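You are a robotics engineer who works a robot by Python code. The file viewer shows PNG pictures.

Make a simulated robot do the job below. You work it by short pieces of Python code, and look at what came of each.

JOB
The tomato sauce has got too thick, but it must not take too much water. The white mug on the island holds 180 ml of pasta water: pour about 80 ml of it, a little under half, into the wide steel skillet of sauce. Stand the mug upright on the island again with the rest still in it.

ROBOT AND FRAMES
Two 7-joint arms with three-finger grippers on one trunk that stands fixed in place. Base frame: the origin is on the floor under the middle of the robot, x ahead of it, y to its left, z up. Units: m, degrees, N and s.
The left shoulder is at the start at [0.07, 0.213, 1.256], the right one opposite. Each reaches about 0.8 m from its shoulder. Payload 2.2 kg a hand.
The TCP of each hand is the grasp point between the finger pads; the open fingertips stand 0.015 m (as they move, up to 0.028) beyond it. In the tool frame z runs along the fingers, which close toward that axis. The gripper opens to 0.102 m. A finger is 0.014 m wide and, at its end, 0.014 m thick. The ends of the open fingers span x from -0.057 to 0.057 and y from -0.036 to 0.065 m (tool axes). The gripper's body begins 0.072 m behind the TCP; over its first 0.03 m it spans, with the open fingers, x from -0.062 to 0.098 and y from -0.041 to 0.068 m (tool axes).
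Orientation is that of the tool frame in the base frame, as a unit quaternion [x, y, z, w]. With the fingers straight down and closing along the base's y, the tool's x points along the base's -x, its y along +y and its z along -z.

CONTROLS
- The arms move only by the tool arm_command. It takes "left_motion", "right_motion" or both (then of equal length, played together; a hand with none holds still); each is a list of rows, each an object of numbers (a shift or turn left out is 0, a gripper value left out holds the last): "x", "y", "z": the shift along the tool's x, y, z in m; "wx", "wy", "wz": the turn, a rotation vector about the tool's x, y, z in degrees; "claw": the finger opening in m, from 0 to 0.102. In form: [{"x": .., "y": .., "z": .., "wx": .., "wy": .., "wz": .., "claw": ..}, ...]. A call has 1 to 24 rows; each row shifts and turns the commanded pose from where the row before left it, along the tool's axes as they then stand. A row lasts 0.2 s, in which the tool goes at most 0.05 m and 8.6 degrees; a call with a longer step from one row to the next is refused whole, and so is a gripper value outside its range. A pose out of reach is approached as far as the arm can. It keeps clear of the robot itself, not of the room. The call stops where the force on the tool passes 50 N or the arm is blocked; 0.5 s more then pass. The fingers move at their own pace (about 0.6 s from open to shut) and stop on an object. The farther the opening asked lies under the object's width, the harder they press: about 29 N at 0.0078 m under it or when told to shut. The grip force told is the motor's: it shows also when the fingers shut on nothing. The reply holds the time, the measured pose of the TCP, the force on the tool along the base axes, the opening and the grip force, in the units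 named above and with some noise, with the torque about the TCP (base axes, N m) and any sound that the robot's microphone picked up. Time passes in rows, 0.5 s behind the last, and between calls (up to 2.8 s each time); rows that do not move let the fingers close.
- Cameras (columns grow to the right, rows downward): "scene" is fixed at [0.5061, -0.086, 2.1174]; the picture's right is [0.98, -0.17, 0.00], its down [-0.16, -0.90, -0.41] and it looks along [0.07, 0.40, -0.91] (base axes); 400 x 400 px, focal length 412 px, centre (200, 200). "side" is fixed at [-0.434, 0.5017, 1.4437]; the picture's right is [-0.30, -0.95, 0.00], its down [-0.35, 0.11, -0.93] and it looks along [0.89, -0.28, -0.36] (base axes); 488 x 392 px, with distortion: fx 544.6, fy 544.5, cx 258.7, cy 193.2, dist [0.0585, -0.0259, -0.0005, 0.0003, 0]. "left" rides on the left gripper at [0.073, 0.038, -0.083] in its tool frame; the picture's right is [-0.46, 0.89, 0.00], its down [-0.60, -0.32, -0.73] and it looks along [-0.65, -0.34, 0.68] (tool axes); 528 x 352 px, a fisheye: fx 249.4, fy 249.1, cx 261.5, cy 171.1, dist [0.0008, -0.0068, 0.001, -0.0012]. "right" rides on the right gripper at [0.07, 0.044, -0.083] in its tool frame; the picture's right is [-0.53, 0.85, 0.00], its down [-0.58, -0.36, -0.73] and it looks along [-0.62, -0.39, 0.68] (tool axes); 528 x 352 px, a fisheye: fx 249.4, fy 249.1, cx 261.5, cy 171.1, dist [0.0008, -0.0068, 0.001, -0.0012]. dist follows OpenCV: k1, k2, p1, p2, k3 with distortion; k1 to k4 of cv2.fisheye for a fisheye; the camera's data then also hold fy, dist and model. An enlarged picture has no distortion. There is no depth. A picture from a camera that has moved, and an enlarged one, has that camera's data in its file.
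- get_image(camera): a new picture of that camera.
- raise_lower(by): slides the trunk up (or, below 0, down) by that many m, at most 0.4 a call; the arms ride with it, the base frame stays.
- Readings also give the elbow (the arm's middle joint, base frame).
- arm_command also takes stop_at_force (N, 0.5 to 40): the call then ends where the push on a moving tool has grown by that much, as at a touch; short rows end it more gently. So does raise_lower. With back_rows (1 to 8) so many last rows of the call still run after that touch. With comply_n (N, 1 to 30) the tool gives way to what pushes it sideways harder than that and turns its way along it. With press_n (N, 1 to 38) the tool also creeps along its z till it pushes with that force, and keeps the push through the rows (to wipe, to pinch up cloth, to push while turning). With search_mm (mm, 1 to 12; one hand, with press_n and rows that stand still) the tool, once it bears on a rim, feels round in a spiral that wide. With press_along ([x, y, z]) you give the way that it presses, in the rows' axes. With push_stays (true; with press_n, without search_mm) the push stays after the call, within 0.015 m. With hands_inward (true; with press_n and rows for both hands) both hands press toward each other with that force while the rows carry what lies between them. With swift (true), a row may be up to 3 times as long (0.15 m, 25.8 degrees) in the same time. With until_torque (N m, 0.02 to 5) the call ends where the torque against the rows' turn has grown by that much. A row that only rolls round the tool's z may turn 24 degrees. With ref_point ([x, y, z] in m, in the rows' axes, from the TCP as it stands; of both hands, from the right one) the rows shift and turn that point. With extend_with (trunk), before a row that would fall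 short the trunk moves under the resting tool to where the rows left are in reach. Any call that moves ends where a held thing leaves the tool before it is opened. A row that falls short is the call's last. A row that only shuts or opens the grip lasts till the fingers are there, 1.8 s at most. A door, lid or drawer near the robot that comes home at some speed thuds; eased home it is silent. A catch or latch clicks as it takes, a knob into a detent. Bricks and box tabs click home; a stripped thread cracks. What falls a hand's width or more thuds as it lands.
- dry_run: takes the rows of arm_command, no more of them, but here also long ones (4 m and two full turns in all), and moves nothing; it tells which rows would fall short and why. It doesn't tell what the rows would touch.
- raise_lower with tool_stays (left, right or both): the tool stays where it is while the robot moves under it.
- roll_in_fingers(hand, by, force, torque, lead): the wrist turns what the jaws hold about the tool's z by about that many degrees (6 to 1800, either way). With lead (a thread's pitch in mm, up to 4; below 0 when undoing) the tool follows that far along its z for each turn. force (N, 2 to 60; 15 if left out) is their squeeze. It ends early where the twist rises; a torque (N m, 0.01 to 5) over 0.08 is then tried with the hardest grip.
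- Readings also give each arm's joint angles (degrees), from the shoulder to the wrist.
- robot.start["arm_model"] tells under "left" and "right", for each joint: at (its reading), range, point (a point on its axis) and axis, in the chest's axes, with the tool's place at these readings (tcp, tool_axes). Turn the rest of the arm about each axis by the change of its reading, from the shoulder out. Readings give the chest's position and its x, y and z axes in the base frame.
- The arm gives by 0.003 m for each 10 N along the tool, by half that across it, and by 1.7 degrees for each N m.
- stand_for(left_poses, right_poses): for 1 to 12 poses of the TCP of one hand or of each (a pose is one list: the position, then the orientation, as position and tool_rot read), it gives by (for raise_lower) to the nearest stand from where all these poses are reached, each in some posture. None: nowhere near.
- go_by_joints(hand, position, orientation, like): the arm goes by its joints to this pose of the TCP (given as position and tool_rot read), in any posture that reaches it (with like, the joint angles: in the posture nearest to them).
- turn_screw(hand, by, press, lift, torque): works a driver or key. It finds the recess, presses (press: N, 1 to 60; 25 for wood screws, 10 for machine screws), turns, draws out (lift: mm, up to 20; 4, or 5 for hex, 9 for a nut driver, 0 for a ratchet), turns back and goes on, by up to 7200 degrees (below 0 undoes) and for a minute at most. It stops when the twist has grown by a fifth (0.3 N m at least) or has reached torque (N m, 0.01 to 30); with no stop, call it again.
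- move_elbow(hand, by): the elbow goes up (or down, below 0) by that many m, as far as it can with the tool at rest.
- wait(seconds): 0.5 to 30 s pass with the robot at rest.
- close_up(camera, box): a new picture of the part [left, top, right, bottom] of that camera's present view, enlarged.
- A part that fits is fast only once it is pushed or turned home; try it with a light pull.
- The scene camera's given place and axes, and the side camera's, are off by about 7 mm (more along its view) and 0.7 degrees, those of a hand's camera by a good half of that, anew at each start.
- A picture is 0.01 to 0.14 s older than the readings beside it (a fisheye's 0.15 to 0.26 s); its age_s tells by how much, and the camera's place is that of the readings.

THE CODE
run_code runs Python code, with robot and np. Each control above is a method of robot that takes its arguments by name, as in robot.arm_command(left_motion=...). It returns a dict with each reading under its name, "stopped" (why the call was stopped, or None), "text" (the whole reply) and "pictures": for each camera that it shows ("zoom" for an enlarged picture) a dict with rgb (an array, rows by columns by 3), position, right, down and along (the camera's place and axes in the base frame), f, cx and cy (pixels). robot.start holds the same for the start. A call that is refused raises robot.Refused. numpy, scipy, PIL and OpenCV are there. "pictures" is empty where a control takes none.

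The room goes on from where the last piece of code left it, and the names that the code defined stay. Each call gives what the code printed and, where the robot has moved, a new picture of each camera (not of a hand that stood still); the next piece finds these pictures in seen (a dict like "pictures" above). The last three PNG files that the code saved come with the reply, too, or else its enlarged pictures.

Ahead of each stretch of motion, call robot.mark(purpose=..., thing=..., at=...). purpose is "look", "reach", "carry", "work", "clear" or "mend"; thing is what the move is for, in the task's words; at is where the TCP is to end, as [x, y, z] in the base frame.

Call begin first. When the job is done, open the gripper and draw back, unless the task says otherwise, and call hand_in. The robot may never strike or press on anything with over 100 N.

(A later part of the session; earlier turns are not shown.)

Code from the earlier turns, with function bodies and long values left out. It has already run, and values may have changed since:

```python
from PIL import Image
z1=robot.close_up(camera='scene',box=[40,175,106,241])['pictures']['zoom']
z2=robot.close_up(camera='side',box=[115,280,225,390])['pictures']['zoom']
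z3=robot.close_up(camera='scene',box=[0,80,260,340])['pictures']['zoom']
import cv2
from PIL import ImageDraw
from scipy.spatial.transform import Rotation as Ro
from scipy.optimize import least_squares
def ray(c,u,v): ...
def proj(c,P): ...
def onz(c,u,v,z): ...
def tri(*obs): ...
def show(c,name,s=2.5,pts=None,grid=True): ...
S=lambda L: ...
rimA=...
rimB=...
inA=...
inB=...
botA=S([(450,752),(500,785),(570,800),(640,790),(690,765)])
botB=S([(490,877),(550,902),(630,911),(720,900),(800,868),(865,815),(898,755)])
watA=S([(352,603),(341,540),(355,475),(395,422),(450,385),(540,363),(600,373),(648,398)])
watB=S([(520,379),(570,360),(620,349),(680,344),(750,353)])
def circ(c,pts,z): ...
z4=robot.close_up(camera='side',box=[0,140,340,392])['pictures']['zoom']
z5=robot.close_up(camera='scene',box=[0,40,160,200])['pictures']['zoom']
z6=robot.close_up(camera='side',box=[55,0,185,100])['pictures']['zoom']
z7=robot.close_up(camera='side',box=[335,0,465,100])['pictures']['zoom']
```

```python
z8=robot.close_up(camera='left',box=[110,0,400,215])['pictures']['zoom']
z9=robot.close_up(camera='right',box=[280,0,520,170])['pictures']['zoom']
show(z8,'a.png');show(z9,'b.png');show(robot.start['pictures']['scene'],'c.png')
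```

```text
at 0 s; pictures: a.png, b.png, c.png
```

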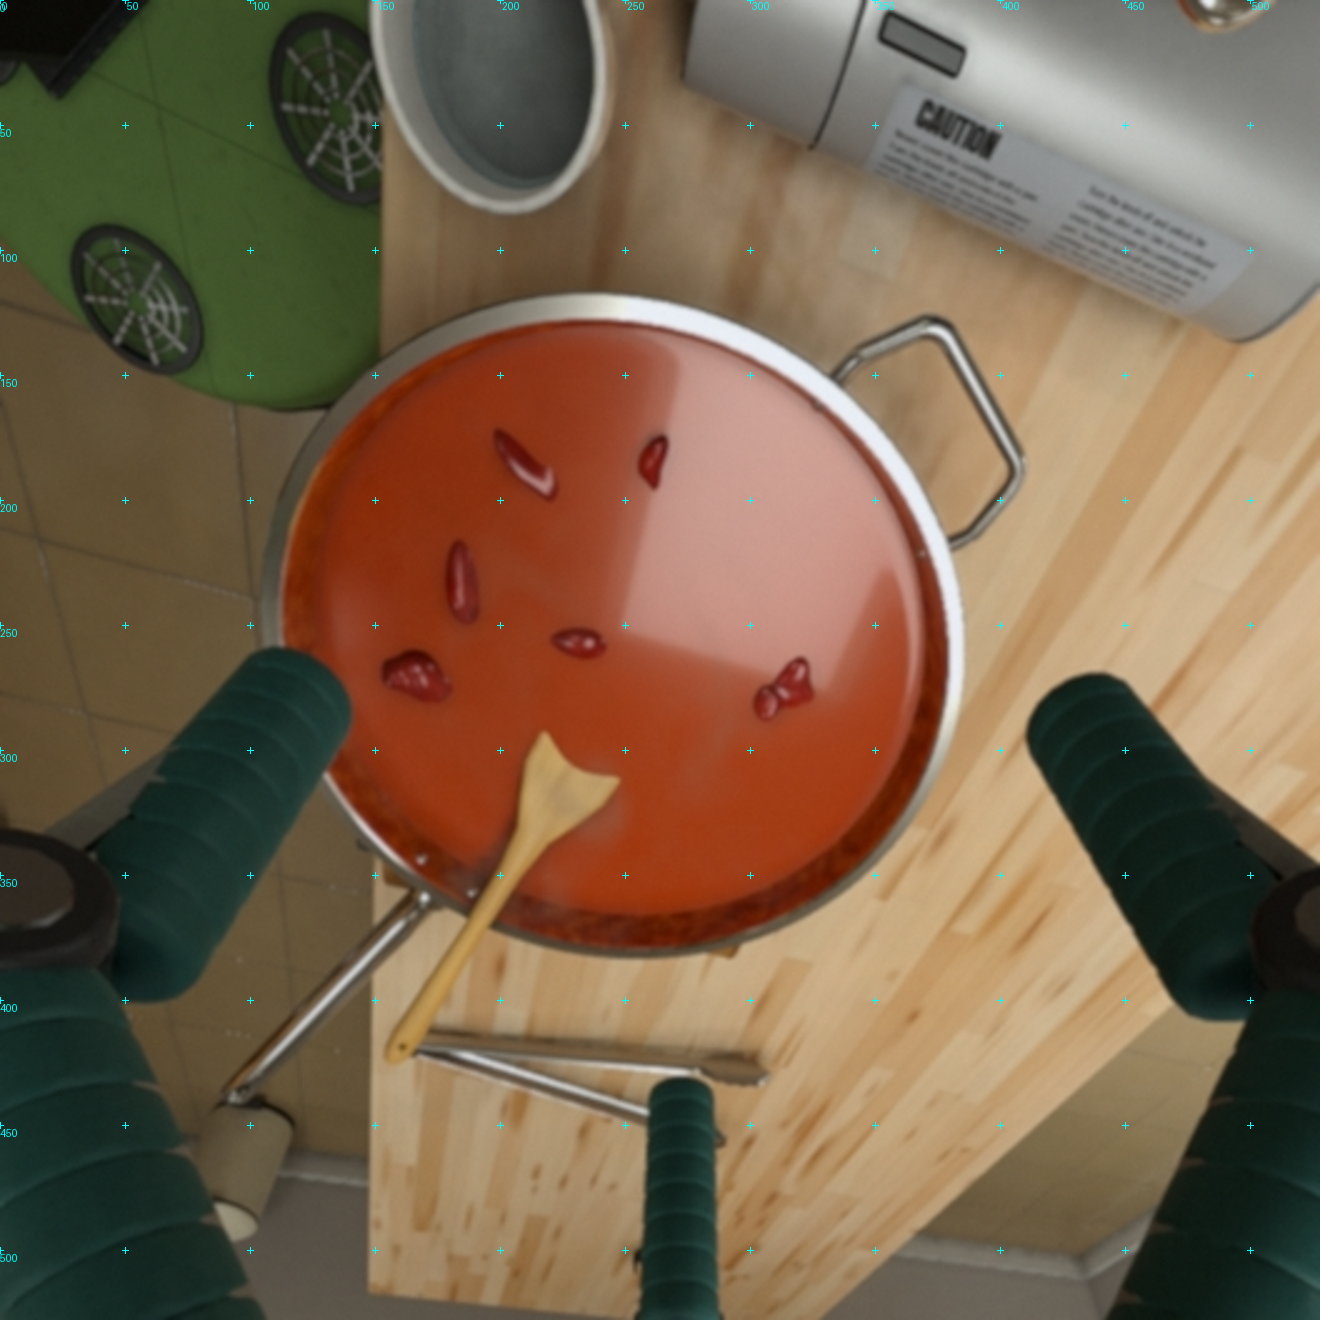

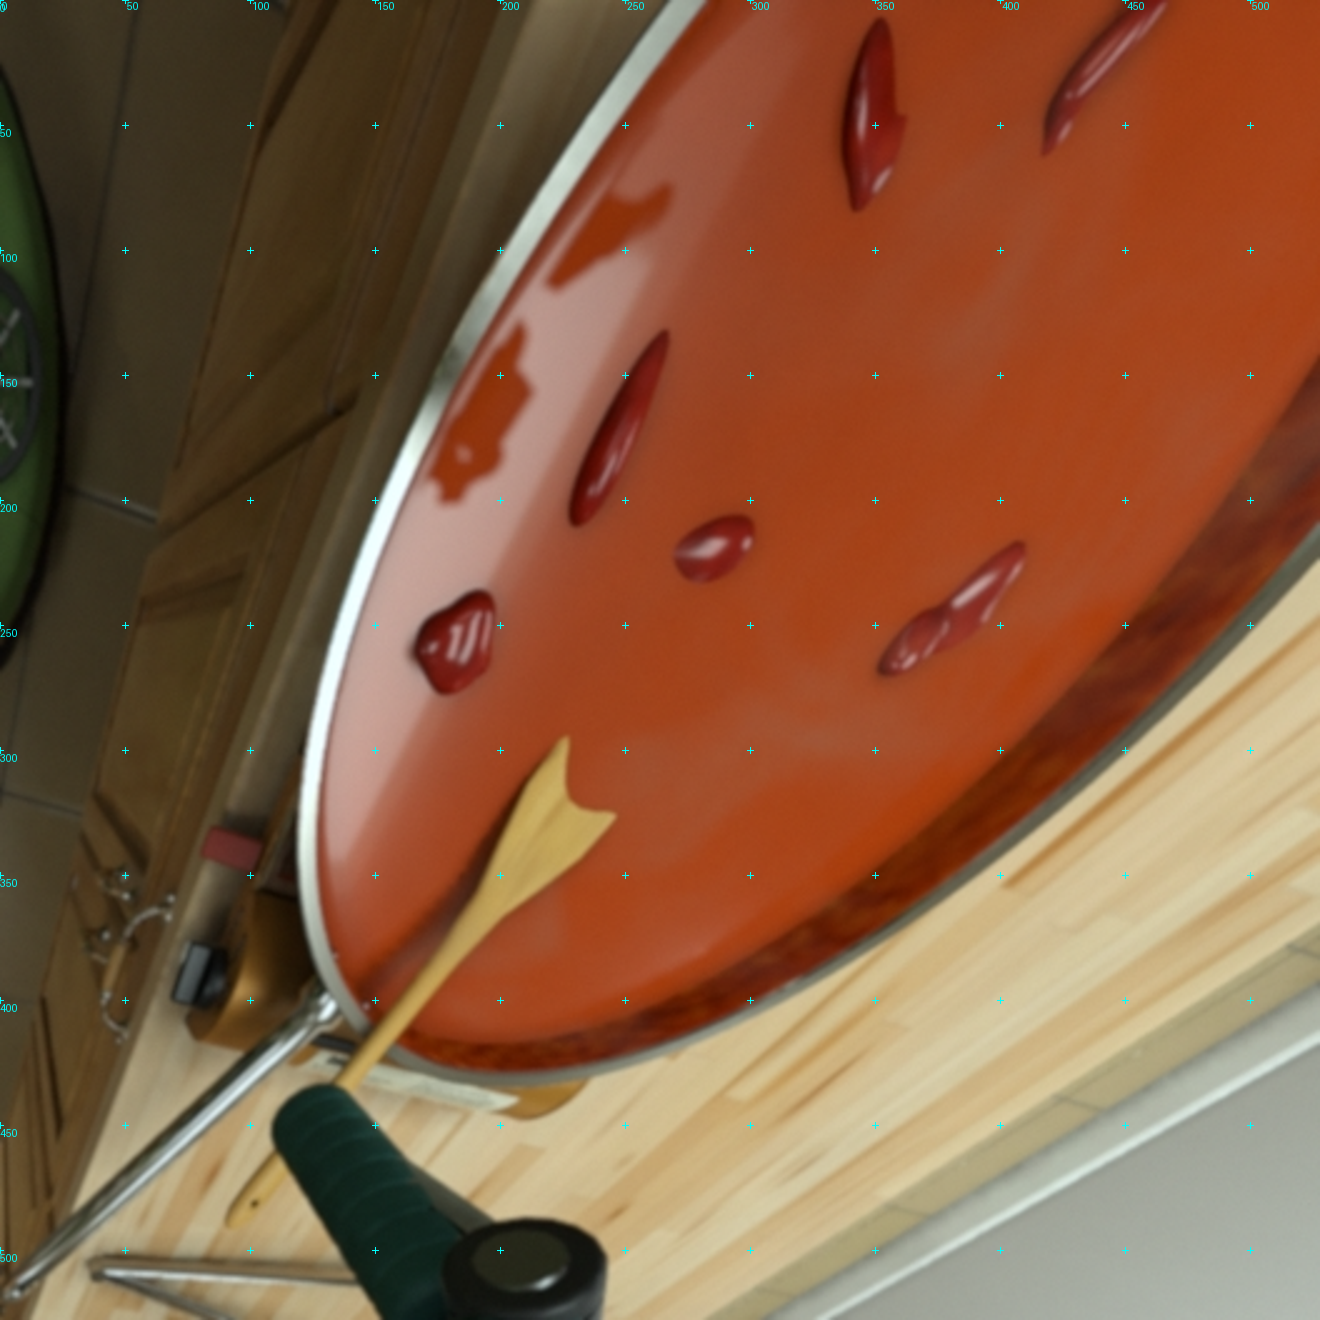

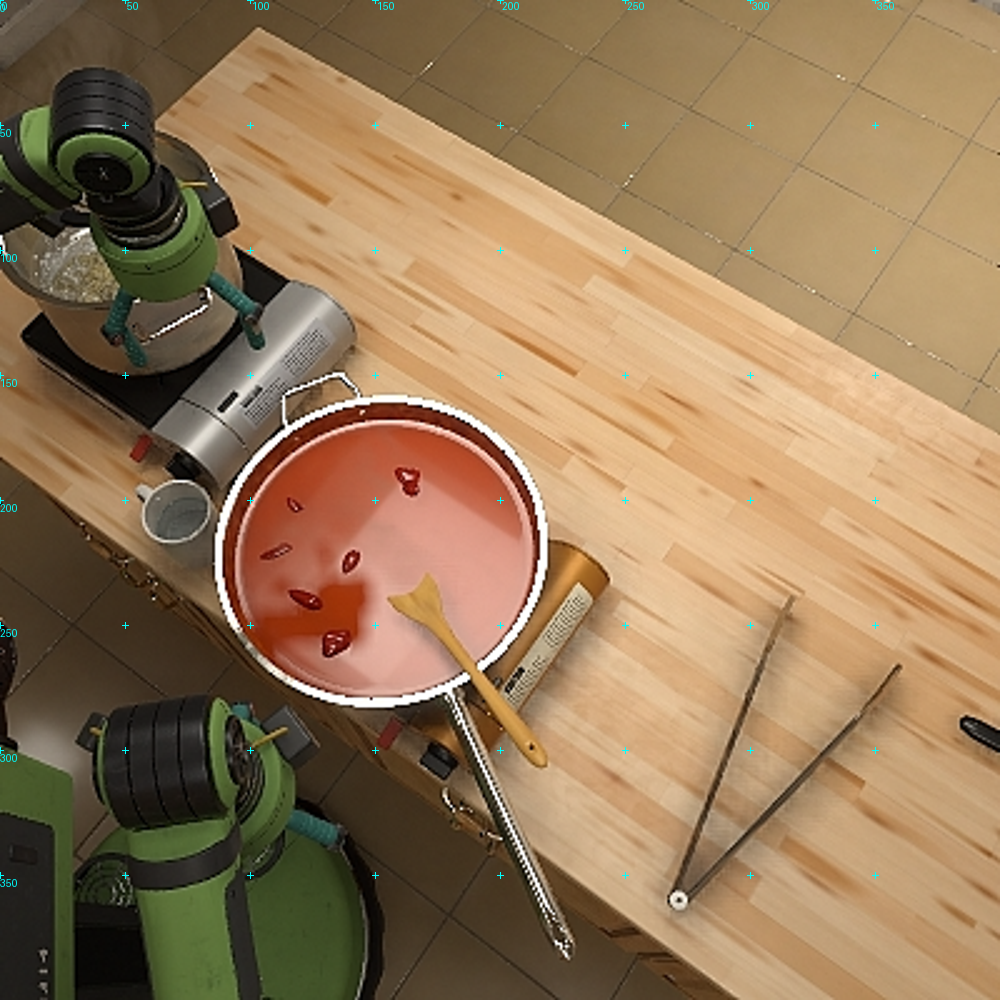

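```python
P0=robot.start['pictures']
cams=['scene','side','left','right']
def corr(c,d):
    R=Ro.from_rotvec(d[3:]).as_matrix();o=dict(c)
    o['position']=c['position']+d[:3]
    for k in('right','down','along'):o[k]=R@c[k]
    return o
V={'z1':('scene',z1),'z2':('side',z2),'z3':('scene',z3),'z4':('side',z4),'z5':('scene',z5),'z6':('side',z6),'z7':('side',z7),'z8':('left',z8),'z9':('right',z9),'sc':('scene',P0['scene']),'L':('left',P0['left']),'R':('right',P0['right'])}
feat={
'sp1':[('z3',596,612),('z4',826,378),('z8',545,731),('z9',568,736)],
'sp2':[('z3',658,573),('z4',760,346),('z8',621,778),('z9',617,816)],
'hole':[('z3',818,841),('z8',402,1047),('z9',254,1203)],
'riv1':[('z4',1023,297),('z8',421,859)],
'riv2':[('z4',981,274),('z8',471,894),('z9',367,1006)],
'hh1':[('z5',711,739),('z4',283,466),('z8',936,324)],
'hh2':[('z5',855,689),('z4',245,406),('z8',1018,467)],
'ch':[('z3',540,556),('z4',744,420),('z8',579,643),('z9',714,549)],
'slot':[('z5',570,755),('z4',243,617),('z8',922,44)],
'hend':[('sc',567,955),('z8',228,1100),('z9',8,1296)],
'corner':[('L',420,653),('R',605,637)],
'lever':[('z3',592,842),('z4',1117,495),('z9',205,842)],
}
def tips(pos,w):
    r=w/2+0.007
    return [np.array(pos)+[r*np.cos(a),r*np.sin(a),-0.0155] for a in np.radians([90,210,330])]
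tl=tips(robot.start['left_position'],0.1);tr=tips(robot.start['right_position'],0.1)
known=[(tl[0],'z6',270,533),(tl[1],'z6',952,548),(tl[2],'z6',866,471),(tr[0],'z7',265,609),(tr[1],'z7',895,623),(tr[2],'z7',571,551),(tl[1],'z5',351,652),(tl[2],'z5',647,610)]
rimL=S([(371,20),(385,100),(420,165),(465,203),(510,214),(555,200),(590,160),(607,90),(598,10)])
skA=S([(330,550),(358,440),(440,350),(520,310),(600,299),(720,325),(810,405),(844,520),(810,650),(690,756),(580,780),(470,757),(360,660)])
skB=S([(327,380),(370,295),(480,243),(600,214),(740,202),(900,215),(1060,285),(1090,350),(1050,420),(920,480),(690,513),(520,505),(380,455)])
skL=S([(262,600),(290,470),(380,358),(480,310),(600,292),(720,312),(830,375),(930,500),(965,640),(940,770),(850,885),(740,945),(630,958),(520,937),(370,845)])
skR=S([(665,0),(530,200),(410,420),(325,650),(298,830),(315,960),(440,1075),(540,1086),(700,1042),(900,925),(1100,770),(1300,580)])
names=list(feat)
def res(x,split=False):
    D={n:x[6*i:6*i+6] for i,n in enumerate(cams)}
    C={k:corr(c,D[n]) for k,(n,c) in V.items()}
    out={}
    for n in cams:
        s=1 if n in('scene','side') else 0.55
        out['pr'+n]=np.r_[D[n][:3]/(0.006*s),D[n][3:]/np.radians(0.6*s)]
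    def e(P,k,u,v,sig):
        c=C[k];d=P-c['position'];return np.cross(d,ray(c,u/2.5,v/2.5))/sig
    for i,n in enumerate(names):
        P=x[32+3*i:35+3*i]
        out[n]=np.concatenate([e(P,k,u,v,0.008 if n=='corner' else 0.003 if n in('hend','lever') else 0.0012) for k,u,v in feat[n]])
    out['known']=np.concatenate([e(P,k,u,v,0.0015) for P,k,u,v in known])
    for nm,p,L in(('mug',x[24:28],[('z1',rimA),('z2',rimB),('z8',rimL)]),('sk',x[28:32],[('z3',skA),('z4',skB),('z8',skL),('z9',skR)])):
        out[nm]=np.array([(np.linalg.norm(onz(C[k],u,v,p[2])[:2]-p[:2])-p[3])/(0.0015 if nm=='mug' else 0.003) for k,pts in L for u,v in pts])
    return out if split else np.concatenate(list(out.values()))
x0=np.r_[np.zeros(24),0.22,0.435,1.02,0.04,0.44,0.28,1.07,0.18,np.concatenate([tri(*[(V[k][1],u/2.5,v/2.5) for k,u,v in feat[n]])[0] for n in names])]
r=least_squares(res,x0,x_scale=0.01);x=r.x
sd=np.sqrt(np.diag(np.linalg.inv(r.jac.T@r.jac)))
D={n:x[6*i:6*i+6] for i,n in enumerate(cams)}
for n in cams:print(n,D[n][:3],np.degrees(D[n][3:]))
print('mug',x[24:28],sd[24:28],'sk',x[28:32])
for i,n in enumerate(names):print(n,x[32+3*i:35+3*i])
for k,v in res(x,True).items():print(k,np.round(np.abs(v).max(),2),end='; ')
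C={k:corr(c,D[n]) for k,(n,c) in V.items()}
mug=x[24:28].copy();sk=x[28:32].copy()
```

```text
scene [ 0.0028 -0.0018  0.0019] [-0.6725  0.4294  0.1942]
side [-0.0001  0.0038  0.0035] [-0.1575 -0.3711  0.1647]
left [ 0.0032 -0.0011 -0.0005] [ 0.3398 -0.1058 -0.2115]
right [-0.0045 -0.0043  0.0014] [-0.1259  0.0945  0.0027]
mug [0.2151 0.4259 1.0334 0.0401] [0.0016 0.0011 0.0017 0.0003] sk [0.4442 0.3393 1.0569 0.1843]
sp1 [0.44   0.2843 1.0258]
sp2 [0.489  0.3067 1.0255]
hole [0.5639 0.082  1.1039]
riv1 [0.4702 0.1671 1.0436]
riv2 [0.5084 0.1779 1.0445]
hh1 [0.3542 0.5407 1.059 ]
hh2 [0.4222 0.5577 1.0568]
ch [0.405  0.3333 1.0262]
slot [0.2826 0.5603 1.0315]
hend [ 0.5623 -0.1046  1.0901]
corner [ 1.1699 -0.611   0.9409]
lever [0.4092 0.136  0.9512]
prscene 1.12; prside 0.64; prleft 1.03; prright 1.36; sp1 0.59; sp2 0.62; hole 0.58; riv1 0.45; riv2 1.24; hh1 0.71; hh2 1.6; ch 0.23; slot 0.48; hend 0.3; corner 0.12; lever 0.26; known 1.16; mug 0.59; sk 1.25;
at 0 s; pictures: none, as the robot has not moved
```

```python
zr=mug[2]
print('rim',circ(C['z1'],rimA,zr),circ(C['z2'],rimB,zr),circ(C['z8'],rimL,zr))
print('in',circ(C['z1'],inA,zr),circ(C['z2'],inB,zr))
def level(c,pts,cen,r):
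    f=lambda z:[np.linalg.norm(onz(c,u,v,z[0])[:2]-cen)-r for u,v in pts]
    s=least_squares(f,[0.97]);return s.x,np.abs(s.fun).max()
for k,rim,bot,wat in(('z1',rimA,botA,watA),('z2',rimB,botB,watB)):
    cen=circ(C[k],rim,zr)[0][:2]
    print(k,'bot',level(C[k],bot,cen,0.040),level(C[k],bot,cen,0.039),'wat',level(C[k],wat,cen,0.0357),level(C[k],wat,cen,0.035))
T=lambda *o:tri(*[(C[k],u/2.5,v/2.5) for k,u,v in o])
print('handle top',T(('z1',262,312),('z2',410,490)))
print('knob',T(('z1',430,220),('z2',180,622)))
print('stove corner',T(('z1',705,295),('z2',258,595)))
print('pot handle',T(('z5',372,590),('z4',180,303)),T(('z5',522,513),('z4',97,250)))
potp=S([(0,395),(50,462),(130,505),(210,522),(280,518),(395,76),(470,112),(530,180)])
for z in(1.18,1.2,1.22,1.24):print(z,circ(C['z5'],potp,z),onz(C['z4'],50/2.5,320/2.5,z))
for p in[(0,458),(670,930)]:print('edge',onz(C['sc'],p[0]/2.5,p[1]/2.5,0.938))
z10=robot.close_up(camera='left',box=[150,0,300,40])['pictures']['zoom']
show(z10,'a.png',s=2)
show(P0['side'],'b.png')
```

```text
rim (array([0.2151, 0.426 , 0.0398]), np.float64(0.0005151012209706138)) (array([0.215 , 0.4256, 0.0402]), np.float64(0.0005975765437327557)) (array([0.2149, 0.4261, 0.0405]), np.float64(0.0006387479496851312))
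in (array([0.2149, 0.4261, 0.0358]), np.float64(0.0003493434794846345)) (array([0.2152, 0.4255, 0.0358]), np.float64(0.0007898821543129014))
z1 bot (array([0.9464]), np.float64(0.0015030297218018712)) (array([0.9438]), np.float64(0.0006443210476258648)) wat (array([0.9923]), np.float64(0.0010736220999894644)) (array([0.994]), np.float64(0.000782925626292022))
z2 bot (array([0.9433]), np.float64(0.0013869534401510508)) (array([0.9423]), np.float64(0.0007010104942593506)) wat (array([0.9931]), np.float64(0.00047241225121496394)) (array([0.9936]), np.float64(0.00041404808302343554))
handle top (array([0.1759, 0.4643, 1.0254]), [0.00048647226943725967, 0.0004864722694372085])
knob (array([0.1998, 0.4967, 0.9923]), [0.0006379976420341494, 0.0006379976420341665])
stove corner (array([0.2459, 0.4846, 0.9622]), [0.000380237623588683, 0.00038023762358869035])
pot handle (array([0.2363, 0.563 , 1.1842]), [0.0004804952625382438, 0.00048049526253807803]) (array([0.3012, 0.5934, 1.1825]), [0.00047208933349141816, 0.0004720893334911673])
1.18 (array([0.1956, 0.738 , 0.127 ]), np.float64(0.0011573111456835428)) [0.2438 0.6051 1.18  ]
1.2 (array([0.2023, 0.7204, 0.1243]), np.float64(0.0011326687617083803)) [0.193  0.5977 1.2   ]
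1.22 (array([0.2089, 0.7028, 0.1216]), np.float64(0.0011080263774053828)) [0.1423 0.5902 1.22  ]
1.24 (array([0.2156, 0.6852, 0.1189]), np.float64(0.0010833839933698103)) [0.0916 0.5827 1.24  ]
edge [-0.0296  0.5841  0.938 ]
edge [ 0.6824 -0.1027  0.938 ]
at 0 s; pictures: a.png, b.png
```

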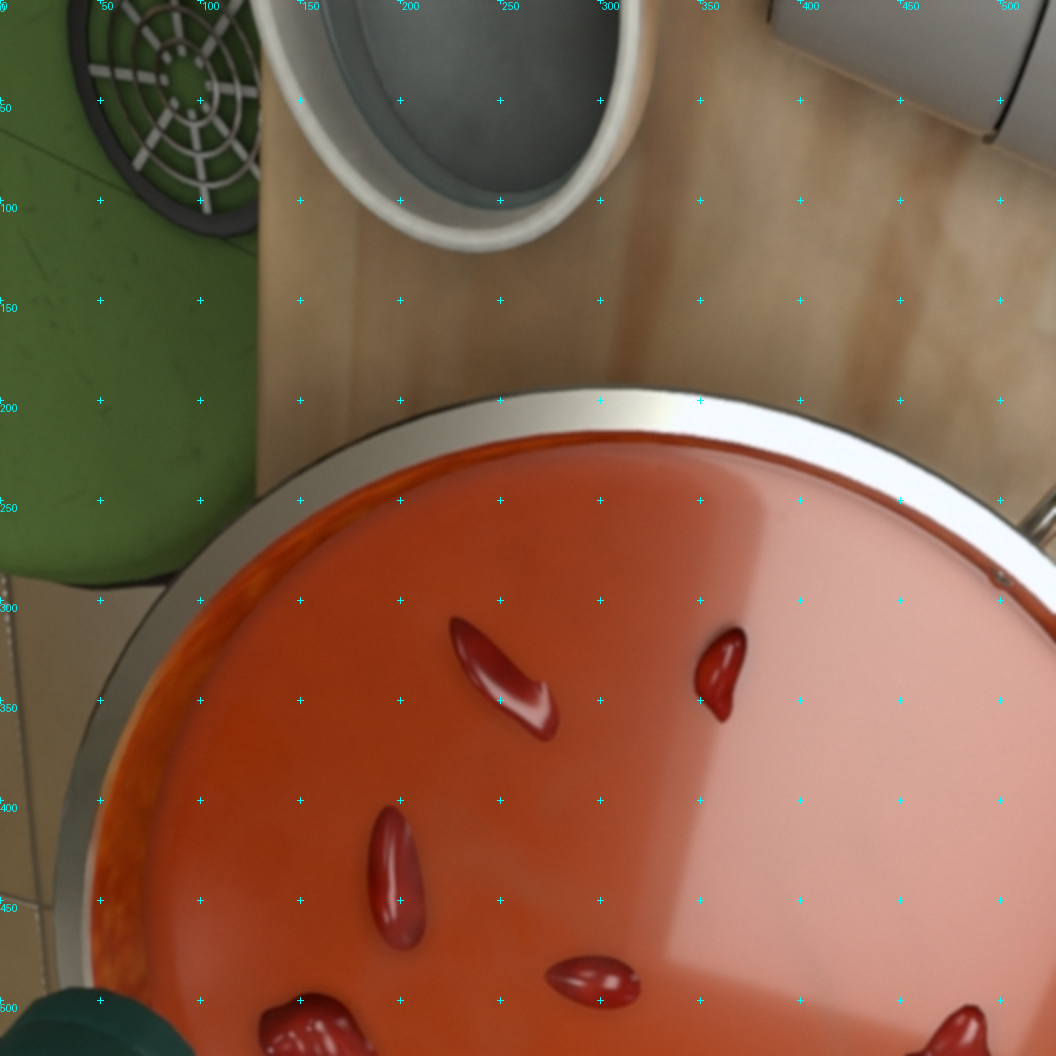

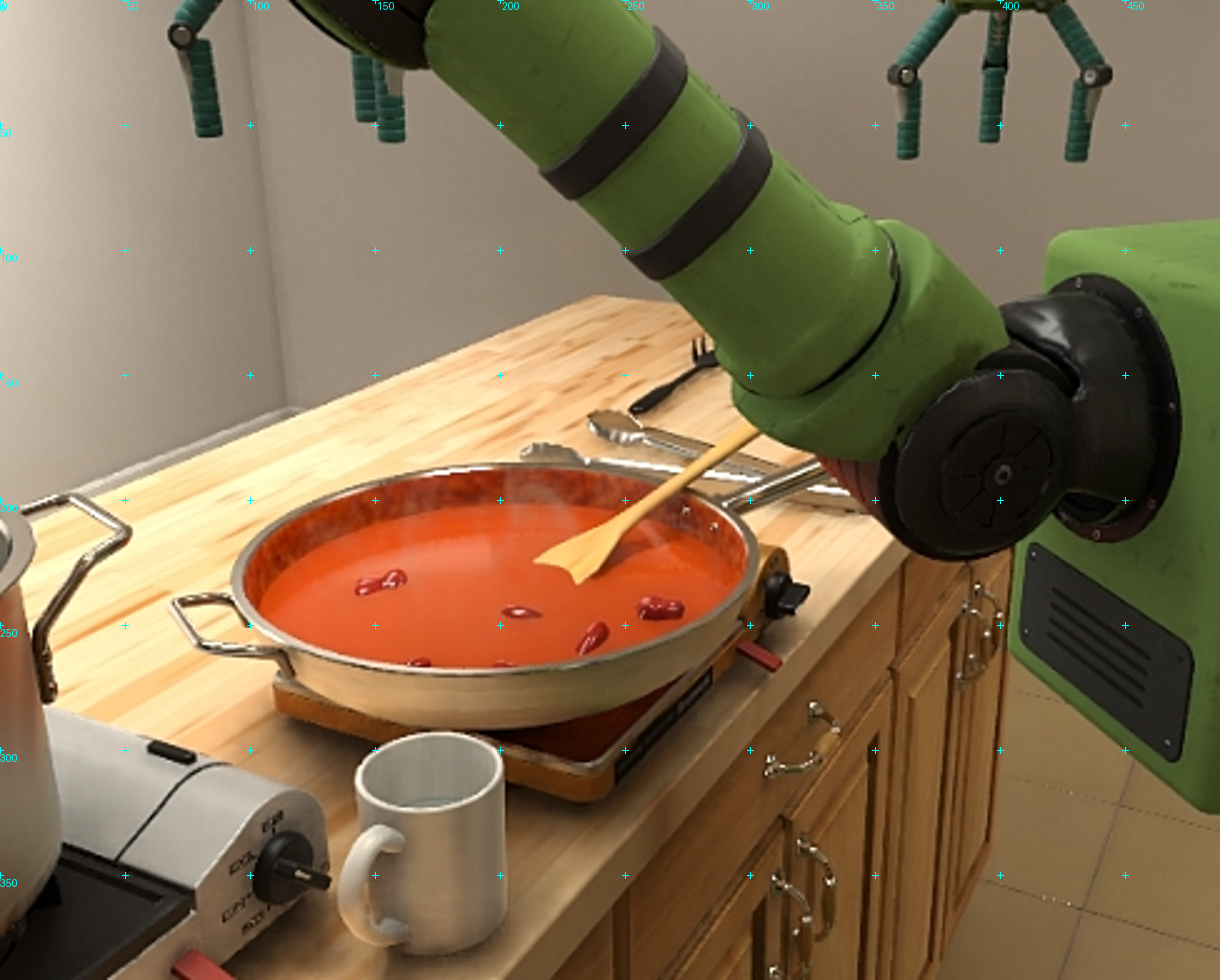

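```python
from scipy.spatial.transform import Slerp
def Vrem(th,r=0.0358,H=0.0874,head=0):
    t=np.radians(th);xs=np.linspace(-r,r,4001)
    h=np.clip(H+head/np.cos(t)-(r-xs)*np.tan(t),0,H)
    return (h*2*np.sqrt(np.clip(r*r-xs*xs,0,None))).sum()*(xs[1]-xs[0])*1e6
for th in(48,50,55,60,62,63,64,65,66,67,68,70):print(th,round(Vrem(th),1),round(Vrem(th,head=0.001),1),round(Vrem(th,r=0.035,H=0.089),1))
Rdown=Ro.from_quat([0,1,0,0])
def Rt(yaw,tilt=0):
    # tilt lowers the tool's -y side of the rim
    return Ro.from_euler('z',yaw,degrees=True)*Ro.from_euler('x',tilt,degrees=True)*Rdown
print(Rt(-43,65).as_matrix())
def rows_from(p,R,poses):
    out=[]
    for q in poses:
        p2,R2=np.array(q[0],float),q[1]
        d=R.inv().apply(p2-p);w=np.degrees((R.inv()*R2).as_rotvec())
        row=dict(x=float(d[0]),y=float(d[1]),z=float(d[2]),wx=float(w[0]),wy=float(w[1]),wz=float(w[2]))
        if len(q)>2 and q[2] is not None:row['claw']=float(q[2])
        out.append(row);p,R=p2,R2
    return out
p0=np.array(robot.start['left_position']);R0=Ro.from_quat(robot.start['left_tool_rot'])
lipT=np.array([0,-0.038,-0.023])
def lip_pose(L,yaw,tilt):
    R=Rt(yaw,tilt);return (np.array(L)-R.apply(lipT),R)
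for yw in(-43,-70,-90,-110):
    ps=[([0.215,0.426,1.09],Rt(-43)),([0.215,0.426,1.012],Rt(-43)),([0.215,0.426,1.16],Rt(-43)),lip_pose([0.44,0.38,1.14],yw,35),lip_pose([0.44,0.38,1.09],yw,66)]
    d=robot.dry_run(left_motion=rows_from(p0,R0,ps));print(yw,d)
```

```text
48 191.8 197.8 192.9
50 180.1 186.4 182.0
55 148.2 154.7 151.2
60 117.2 123.4 120.1
62 105.5 111.5 108.2
63 99.9 105.7 102.5
64 94.3 100.1 96.8
65 88.9 94.6 91.3
66 83.6 89.1 85.9
67 78.4 83.8 80.6
68 73.3 78.7 75.4
70 63.5 68.7 65.4
[[-0.7314  0.2882  0.6181]
 [ 0.682   0.3091  0.6628]
 [ 0.      0.9063 -0.4226]]
-43 {'stopped': None, 'text': 'every row is in reach', 'every row is in reach': '', 'pictures': {}}
-70 {'stopped': None, 'text': 'every row is in reach', 'every row is in reach': '', 'pictures': {}}
-90 {'stopped': None, 'text': 'every row is in reach', 'every row is in reach': '', 'pictures': {}}
-110 {'stopped': None, 'text': 'every row is in reach', 'every row is in reach': '', 'pictures': {}}
at 0 s; pictures: scene, side
```

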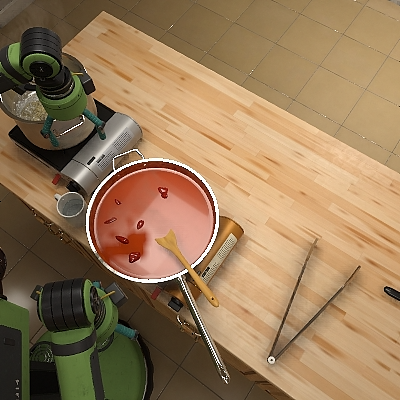

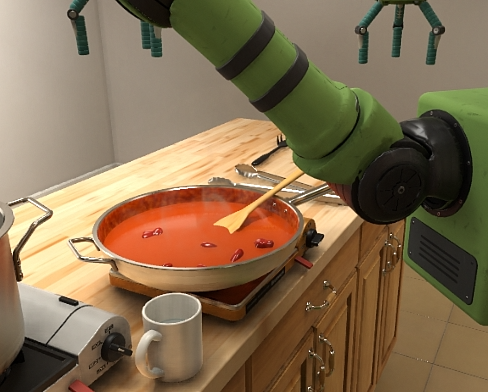

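```python
M=robot.start['arm_model']['left'];chest=np.array(robot.start['chest position'])
def fk(q):
    R=Ro.identity();t=np.zeros(3);pts=[]
    for i in range(7):
        p=np.array(M['point'][i]);a=np.array(M['axis'][i])
        pts.append(R.apply(p)+t+chest)
        Ri=Ro.from_rotvec(a*np.radians(q[i]-M['at'][i]))
        t=t+R.apply(p-Ri.apply(p));R=R*Ri
    return R.apply(M['tcp'])+t+chest,R*Ro.from_matrix(np.array(M['tool_axes']).T),pts
lo,hi=np.array(M['range']).T
def ik(q0,p,R):
    def f(q):
        a,b,_=fk(q);return np.r_[(a-p)*1000,np.degrees((b*R.inv()).as_rotvec())*5,(q-q0)*0.05]
    s=least_squares(f,np.clip(q0,lo+.1,hi-.1),bounds=(lo,hi));return s.x,np.abs(s.fun[:6]).max()
for yw in(-43,-70,-95):
    ps=[(p0,R0),([0.215,0.426,1.09],Rt(-43)),([0.215,0.426,1.012],Rt(-43)),([0.215,0.426,1.16],Rt(-43)),lip_pose([0.44,0.38,1.14],yw,35),lip_pose([0.44,0.38,1.10],yw,66)]
    q=np.array(M['at'])
    for a,b in zip(ps,ps[1:]):
        for s in np.linspace(0.15,1,7):
            q,e=ik(q,np.array(a[0])*(1-s)+np.array(b[0])*s,Slerp([0,1],Ro.concatenate([a[1],b[1]]))(s))
        pts=fk(q)[2];print(yw,q.round(0),round(e,2),pts[3],pts[5])
# finger outlines at the grasp
pts=[]
for a in np.radians([47,167,287]):
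    e1=np.array([np.cos(a),np.sin(a),0]);e2=np.array([-np.sin(a),np.cos(a),0])
    for z in np.linspace(0.995,1.05,12):
        for rr in(0.049,0.063):
            for w in(-0.007,0.007):pts.append(np.array([0.215,0.426,z])+rr*e1+w*e2)
    for w in(-0.007,0,0.007):pts.append(np.array([0.215,0.426,1.055])+0.075*e1+w*e2)
show(C['z1'],'a.png',pts=np.array(pts));show(C['z2'],'b.png',pts=np.array(pts));show(C['z8'],'c.png',s=2,pts=np.array(pts))
```

```text
-43 [ 56. 127. -59. 138. 105. -77. -28.] 0.01 [-0.0558  0.47    1.3584] [0.2151 0.4261 1.3035]
-43 [ 52. 122. -74. 139.  90. -64. -23.] 0.0 [-0.0307  0.4856  1.3455] [0.2151 0.4261 1.2255]
-43 [ 57. 128. -45. 134. 117. -89. -30.] 0.01 [-0.0623  0.4634  1.3664] [0.2151 0.4261 1.3735]
-43 [  55.   67.  -35.  120.   51. -113.  -13.] 0.01 [0.193  0.4854 1.1979] [0.3867 0.3229 1.3179]
-43 [  44.   70.  -49.  136.   10. -109.   -1.] 0.0 [0.1701 0.49   1.1788] [0.3319 0.2641 1.2123]
-70 [ 56. 127. -59. 138. 105. -77. -28.] 0.01 [-0.0558  0.47    1.3584] [0.2151 0.4261 1.3035]
-70 [ 52. 122. -74. 139.  90. -64. -23.] 0.0 [-0.0307  0.4856  1.3455] [0.2151 0.4261 1.2255]
-70 [ 57. 128. -45. 134. 117. -89. -30.] 0.01 [-0.0623  0.4634  1.3664] [0.2151 0.4261 1.3735]
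-70 [ 50.  76. -31. 122.  62. -92. -35.] 0.01 [0.1529 0.5035 1.2173] [0.3666 0.3533 1.3179]
-70 [ 32.  92. -44. 141.  14. -68.   0.] 0.01 [0.0919 0.5167 1.2599] [0.291  0.3258 1.2123]
-95 [ 56. 127. -59. 138. 105. -77. -28.] 0.01 [-0.0558  0.47    1.3584] [0.2151 0.4261 1.3035]
-95 [ 52. 122. -74. 139.  90. -64. -23.] 0.0 [-0.0307  0.4856  1.3455] [0.2151 0.4261 1.2255]
-95 [ 57. 128. -45. 134. 117. -89. -30.] 0.01 [-0.0623  0.4634  1.3664] [0.2151 0.4261 1.3735]
-95 [ 50.  83. -35. 119.  77. -75. -61.] 0.01 [0.1241 0.5123 1.2412] [0.3622 0.3868 1.3179]
-95 [ 55. 103. -70. 134.  19. -27. -13.] 0.05 [0.041  0.5143 1.2879] [0.2821 0.3938 1.2123]
at 0 s; pictures: a.png, b.png, c.png
```

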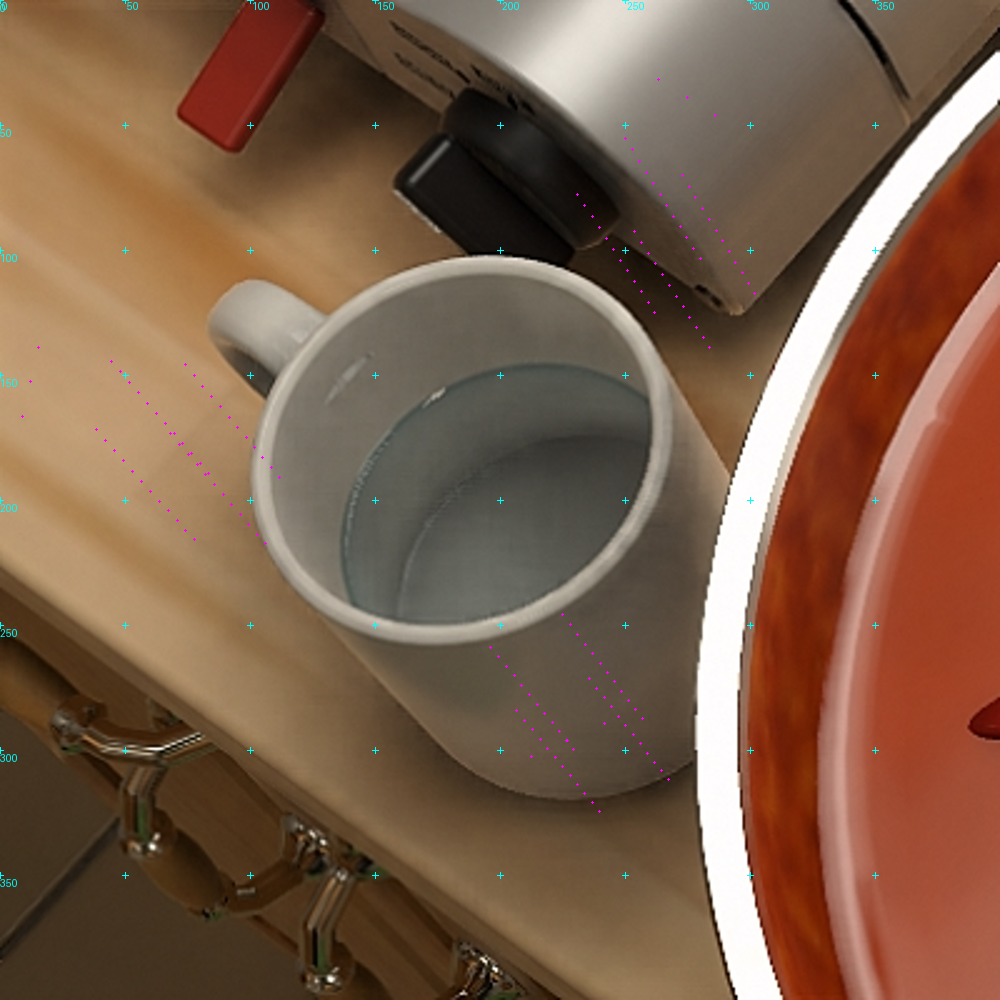

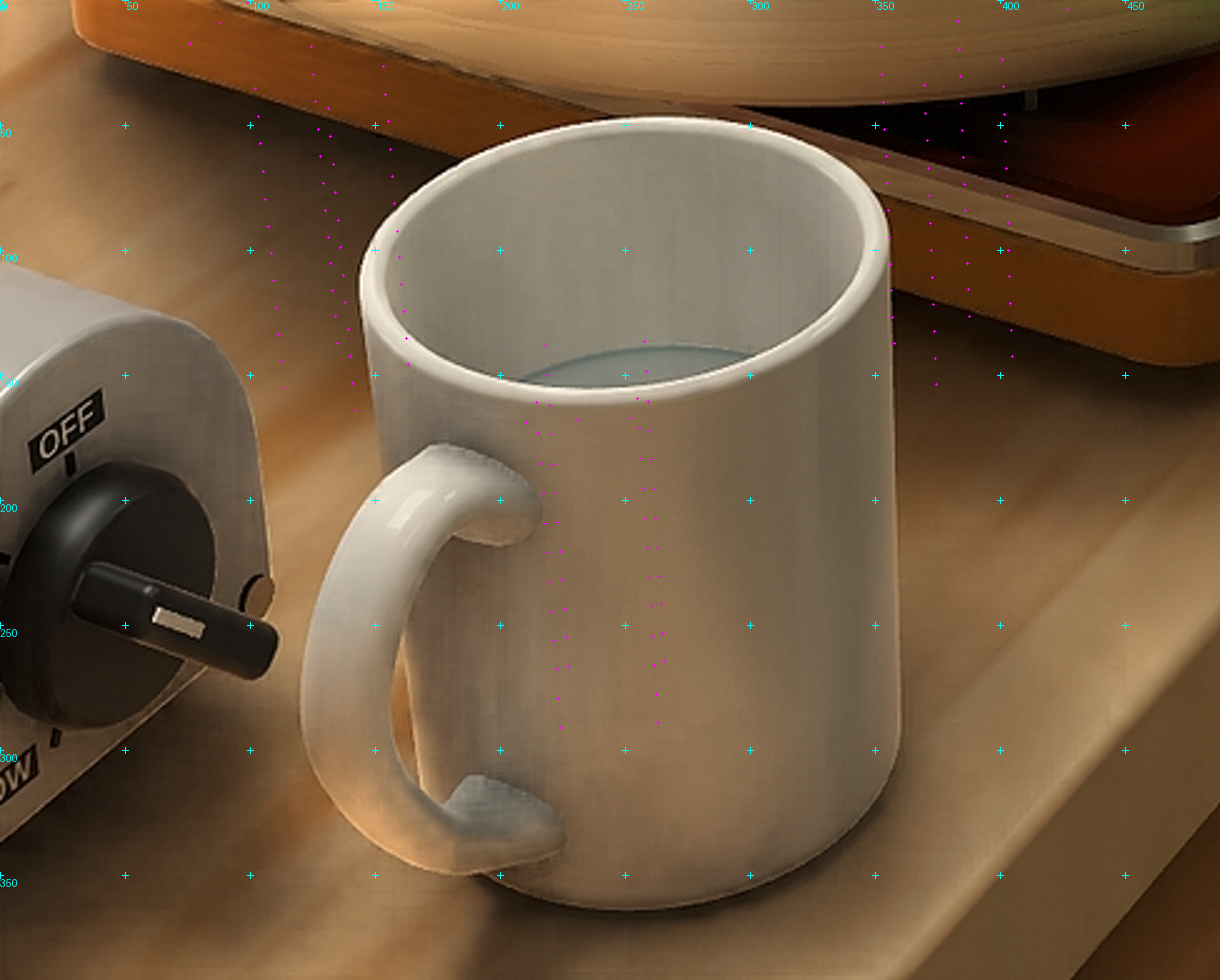

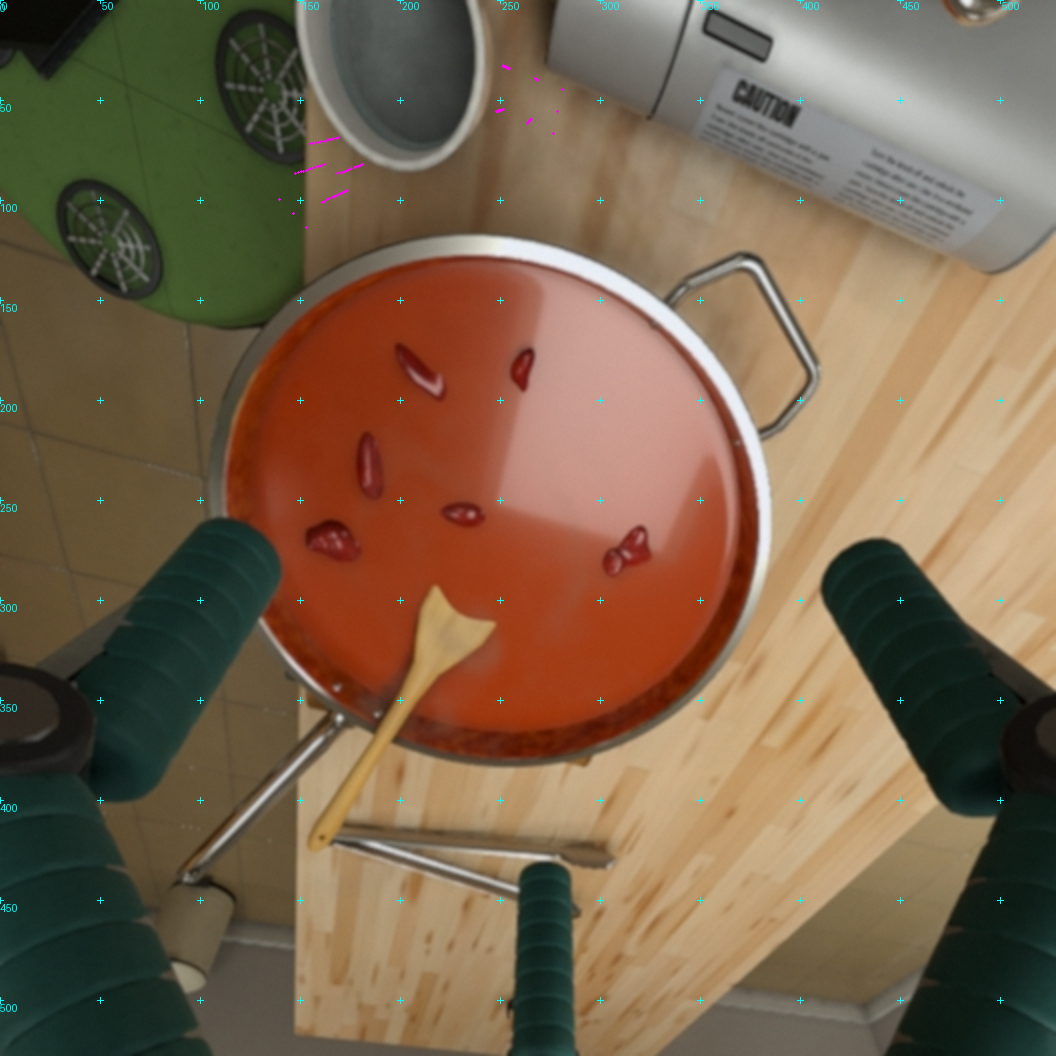

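```python
def sm(s):s=np.clip(s,0,1);return s*s*(3-2*s)
cur=[p0.copy(),R0]
def go(poses,**k):
    global last
    last=robot.arm_command(left_motion=rows_from(cur[0],cur[1],poses),**k)
    if last['stopped']:cur[:]=[np.array(last['left_position']),Ro.from_quat(last['left_tool_rot'])]
    else:cur[:]=[np.array(poses[-1][0],float),poses[-1][1]]
    print('\n'.join(l for l in last['text'].split('\n') if not l.startswith('right')));return last
pre=np.array([0.215,0.426,1.085])
n=14;ps=[]
for i in range(1,n+1):
    s=i/n;a=sm(s/0.9);b=sm(s)
    ps.append((np.r_[p0[:2]+(pre-p0)[:2]*a,p0[2]+(pre-p0)[2]*b],Rt(-43*a)))
print(robot.dry_run(left_motion=rows_from(*cur,ps))['text'])
robot.mark(purpose='reach',thing='white mug',at=[0.215,0.426,1.012])
r=go(ps)
```

```text
every row is in reach
time: 3.4
left_position: [0.2157, 0.4275, 1.0863]
left_tool_rot: [0.366, 0.931, -0.001, 0.0]
left_ft_force: [0.1, -0.4, 0.2]
left_wrist_torque: [-0.01, -0.01, 0.04]
left_width: 0.1001
left_gripper_force: 0.2
left_joint angles: [54.9, 127.1, -60.0, 138.1, 104.5, -75.5, -28.4]
left_elbow: [-0.0547, 0.4698, 1.3615]
left joints allow a turn about the tool's z of: [140.0, -210.0]
trunk travel left (down, up): [-0.794, 0.146]
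chest position: [0.0007, 0.0003, 1.2574]
chest axes: [[1.0, 0.0, 0.0], [0.0, 1.0, 0.0001], [0.0, -0.0001, 1.0]]
at 3 s; pictures: scene, left, side
```

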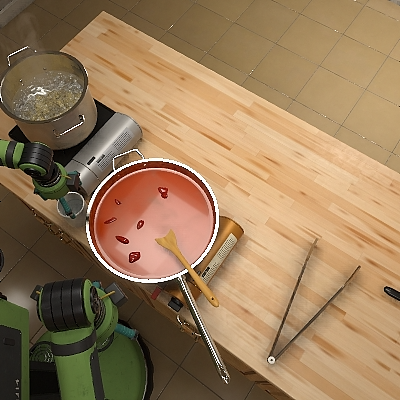

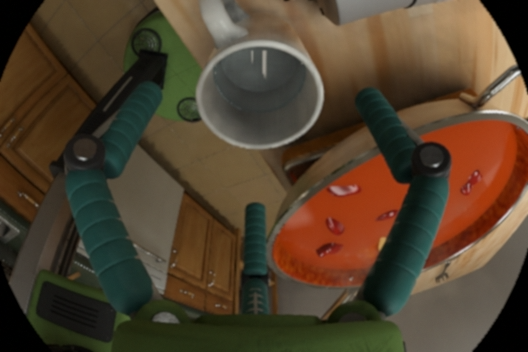

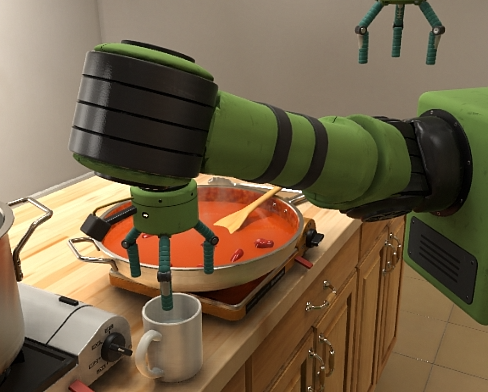

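```python
dLt=np.r_[R0.inv().apply(D['left'][:3]),R0.inv().apply(D['left'][3:])]
def zoom(cam,box):
    c=robot.close_up(camera=cam,box=box)['pictures']['zoom']
    if cam=='left':return corr(c,np.r_[cur[1].apply(dLt[:3]),cur[1].apply(dLt[3:])])
    return corr(c,D[cam])
def ring(c,r,n=60):
    a=np.linspace(0,2*np.pi,n,endpoint=False);return np.array(c)+r*np.stack([np.cos(a),np.sin(a),0*a],1)
mp=np.r_[ring([0.215,0.426,1.0334],0.0401),ring([0.215,0.426,0.9928],0.0358)]
y1=zoom('left',[180,10,340,165]);show(y1,'a.png',s=2,pts=mp)
y2=zoom('side',[100,220,250,390])
tp=np.array([np.array(last['left_position'])+[0.057*np.cos(a),0.057*np.sin(a),-0.0155] for a in np.radians([47,167,287])])
show(y2,'b.png',pts=np.r_[mp,tp])
y3=zoom('scene',[25,160,105,240]);show(y3,'c.png',pts=tp)
```

```text
at 3 s; pictures: a.png, b.png, c.png
```

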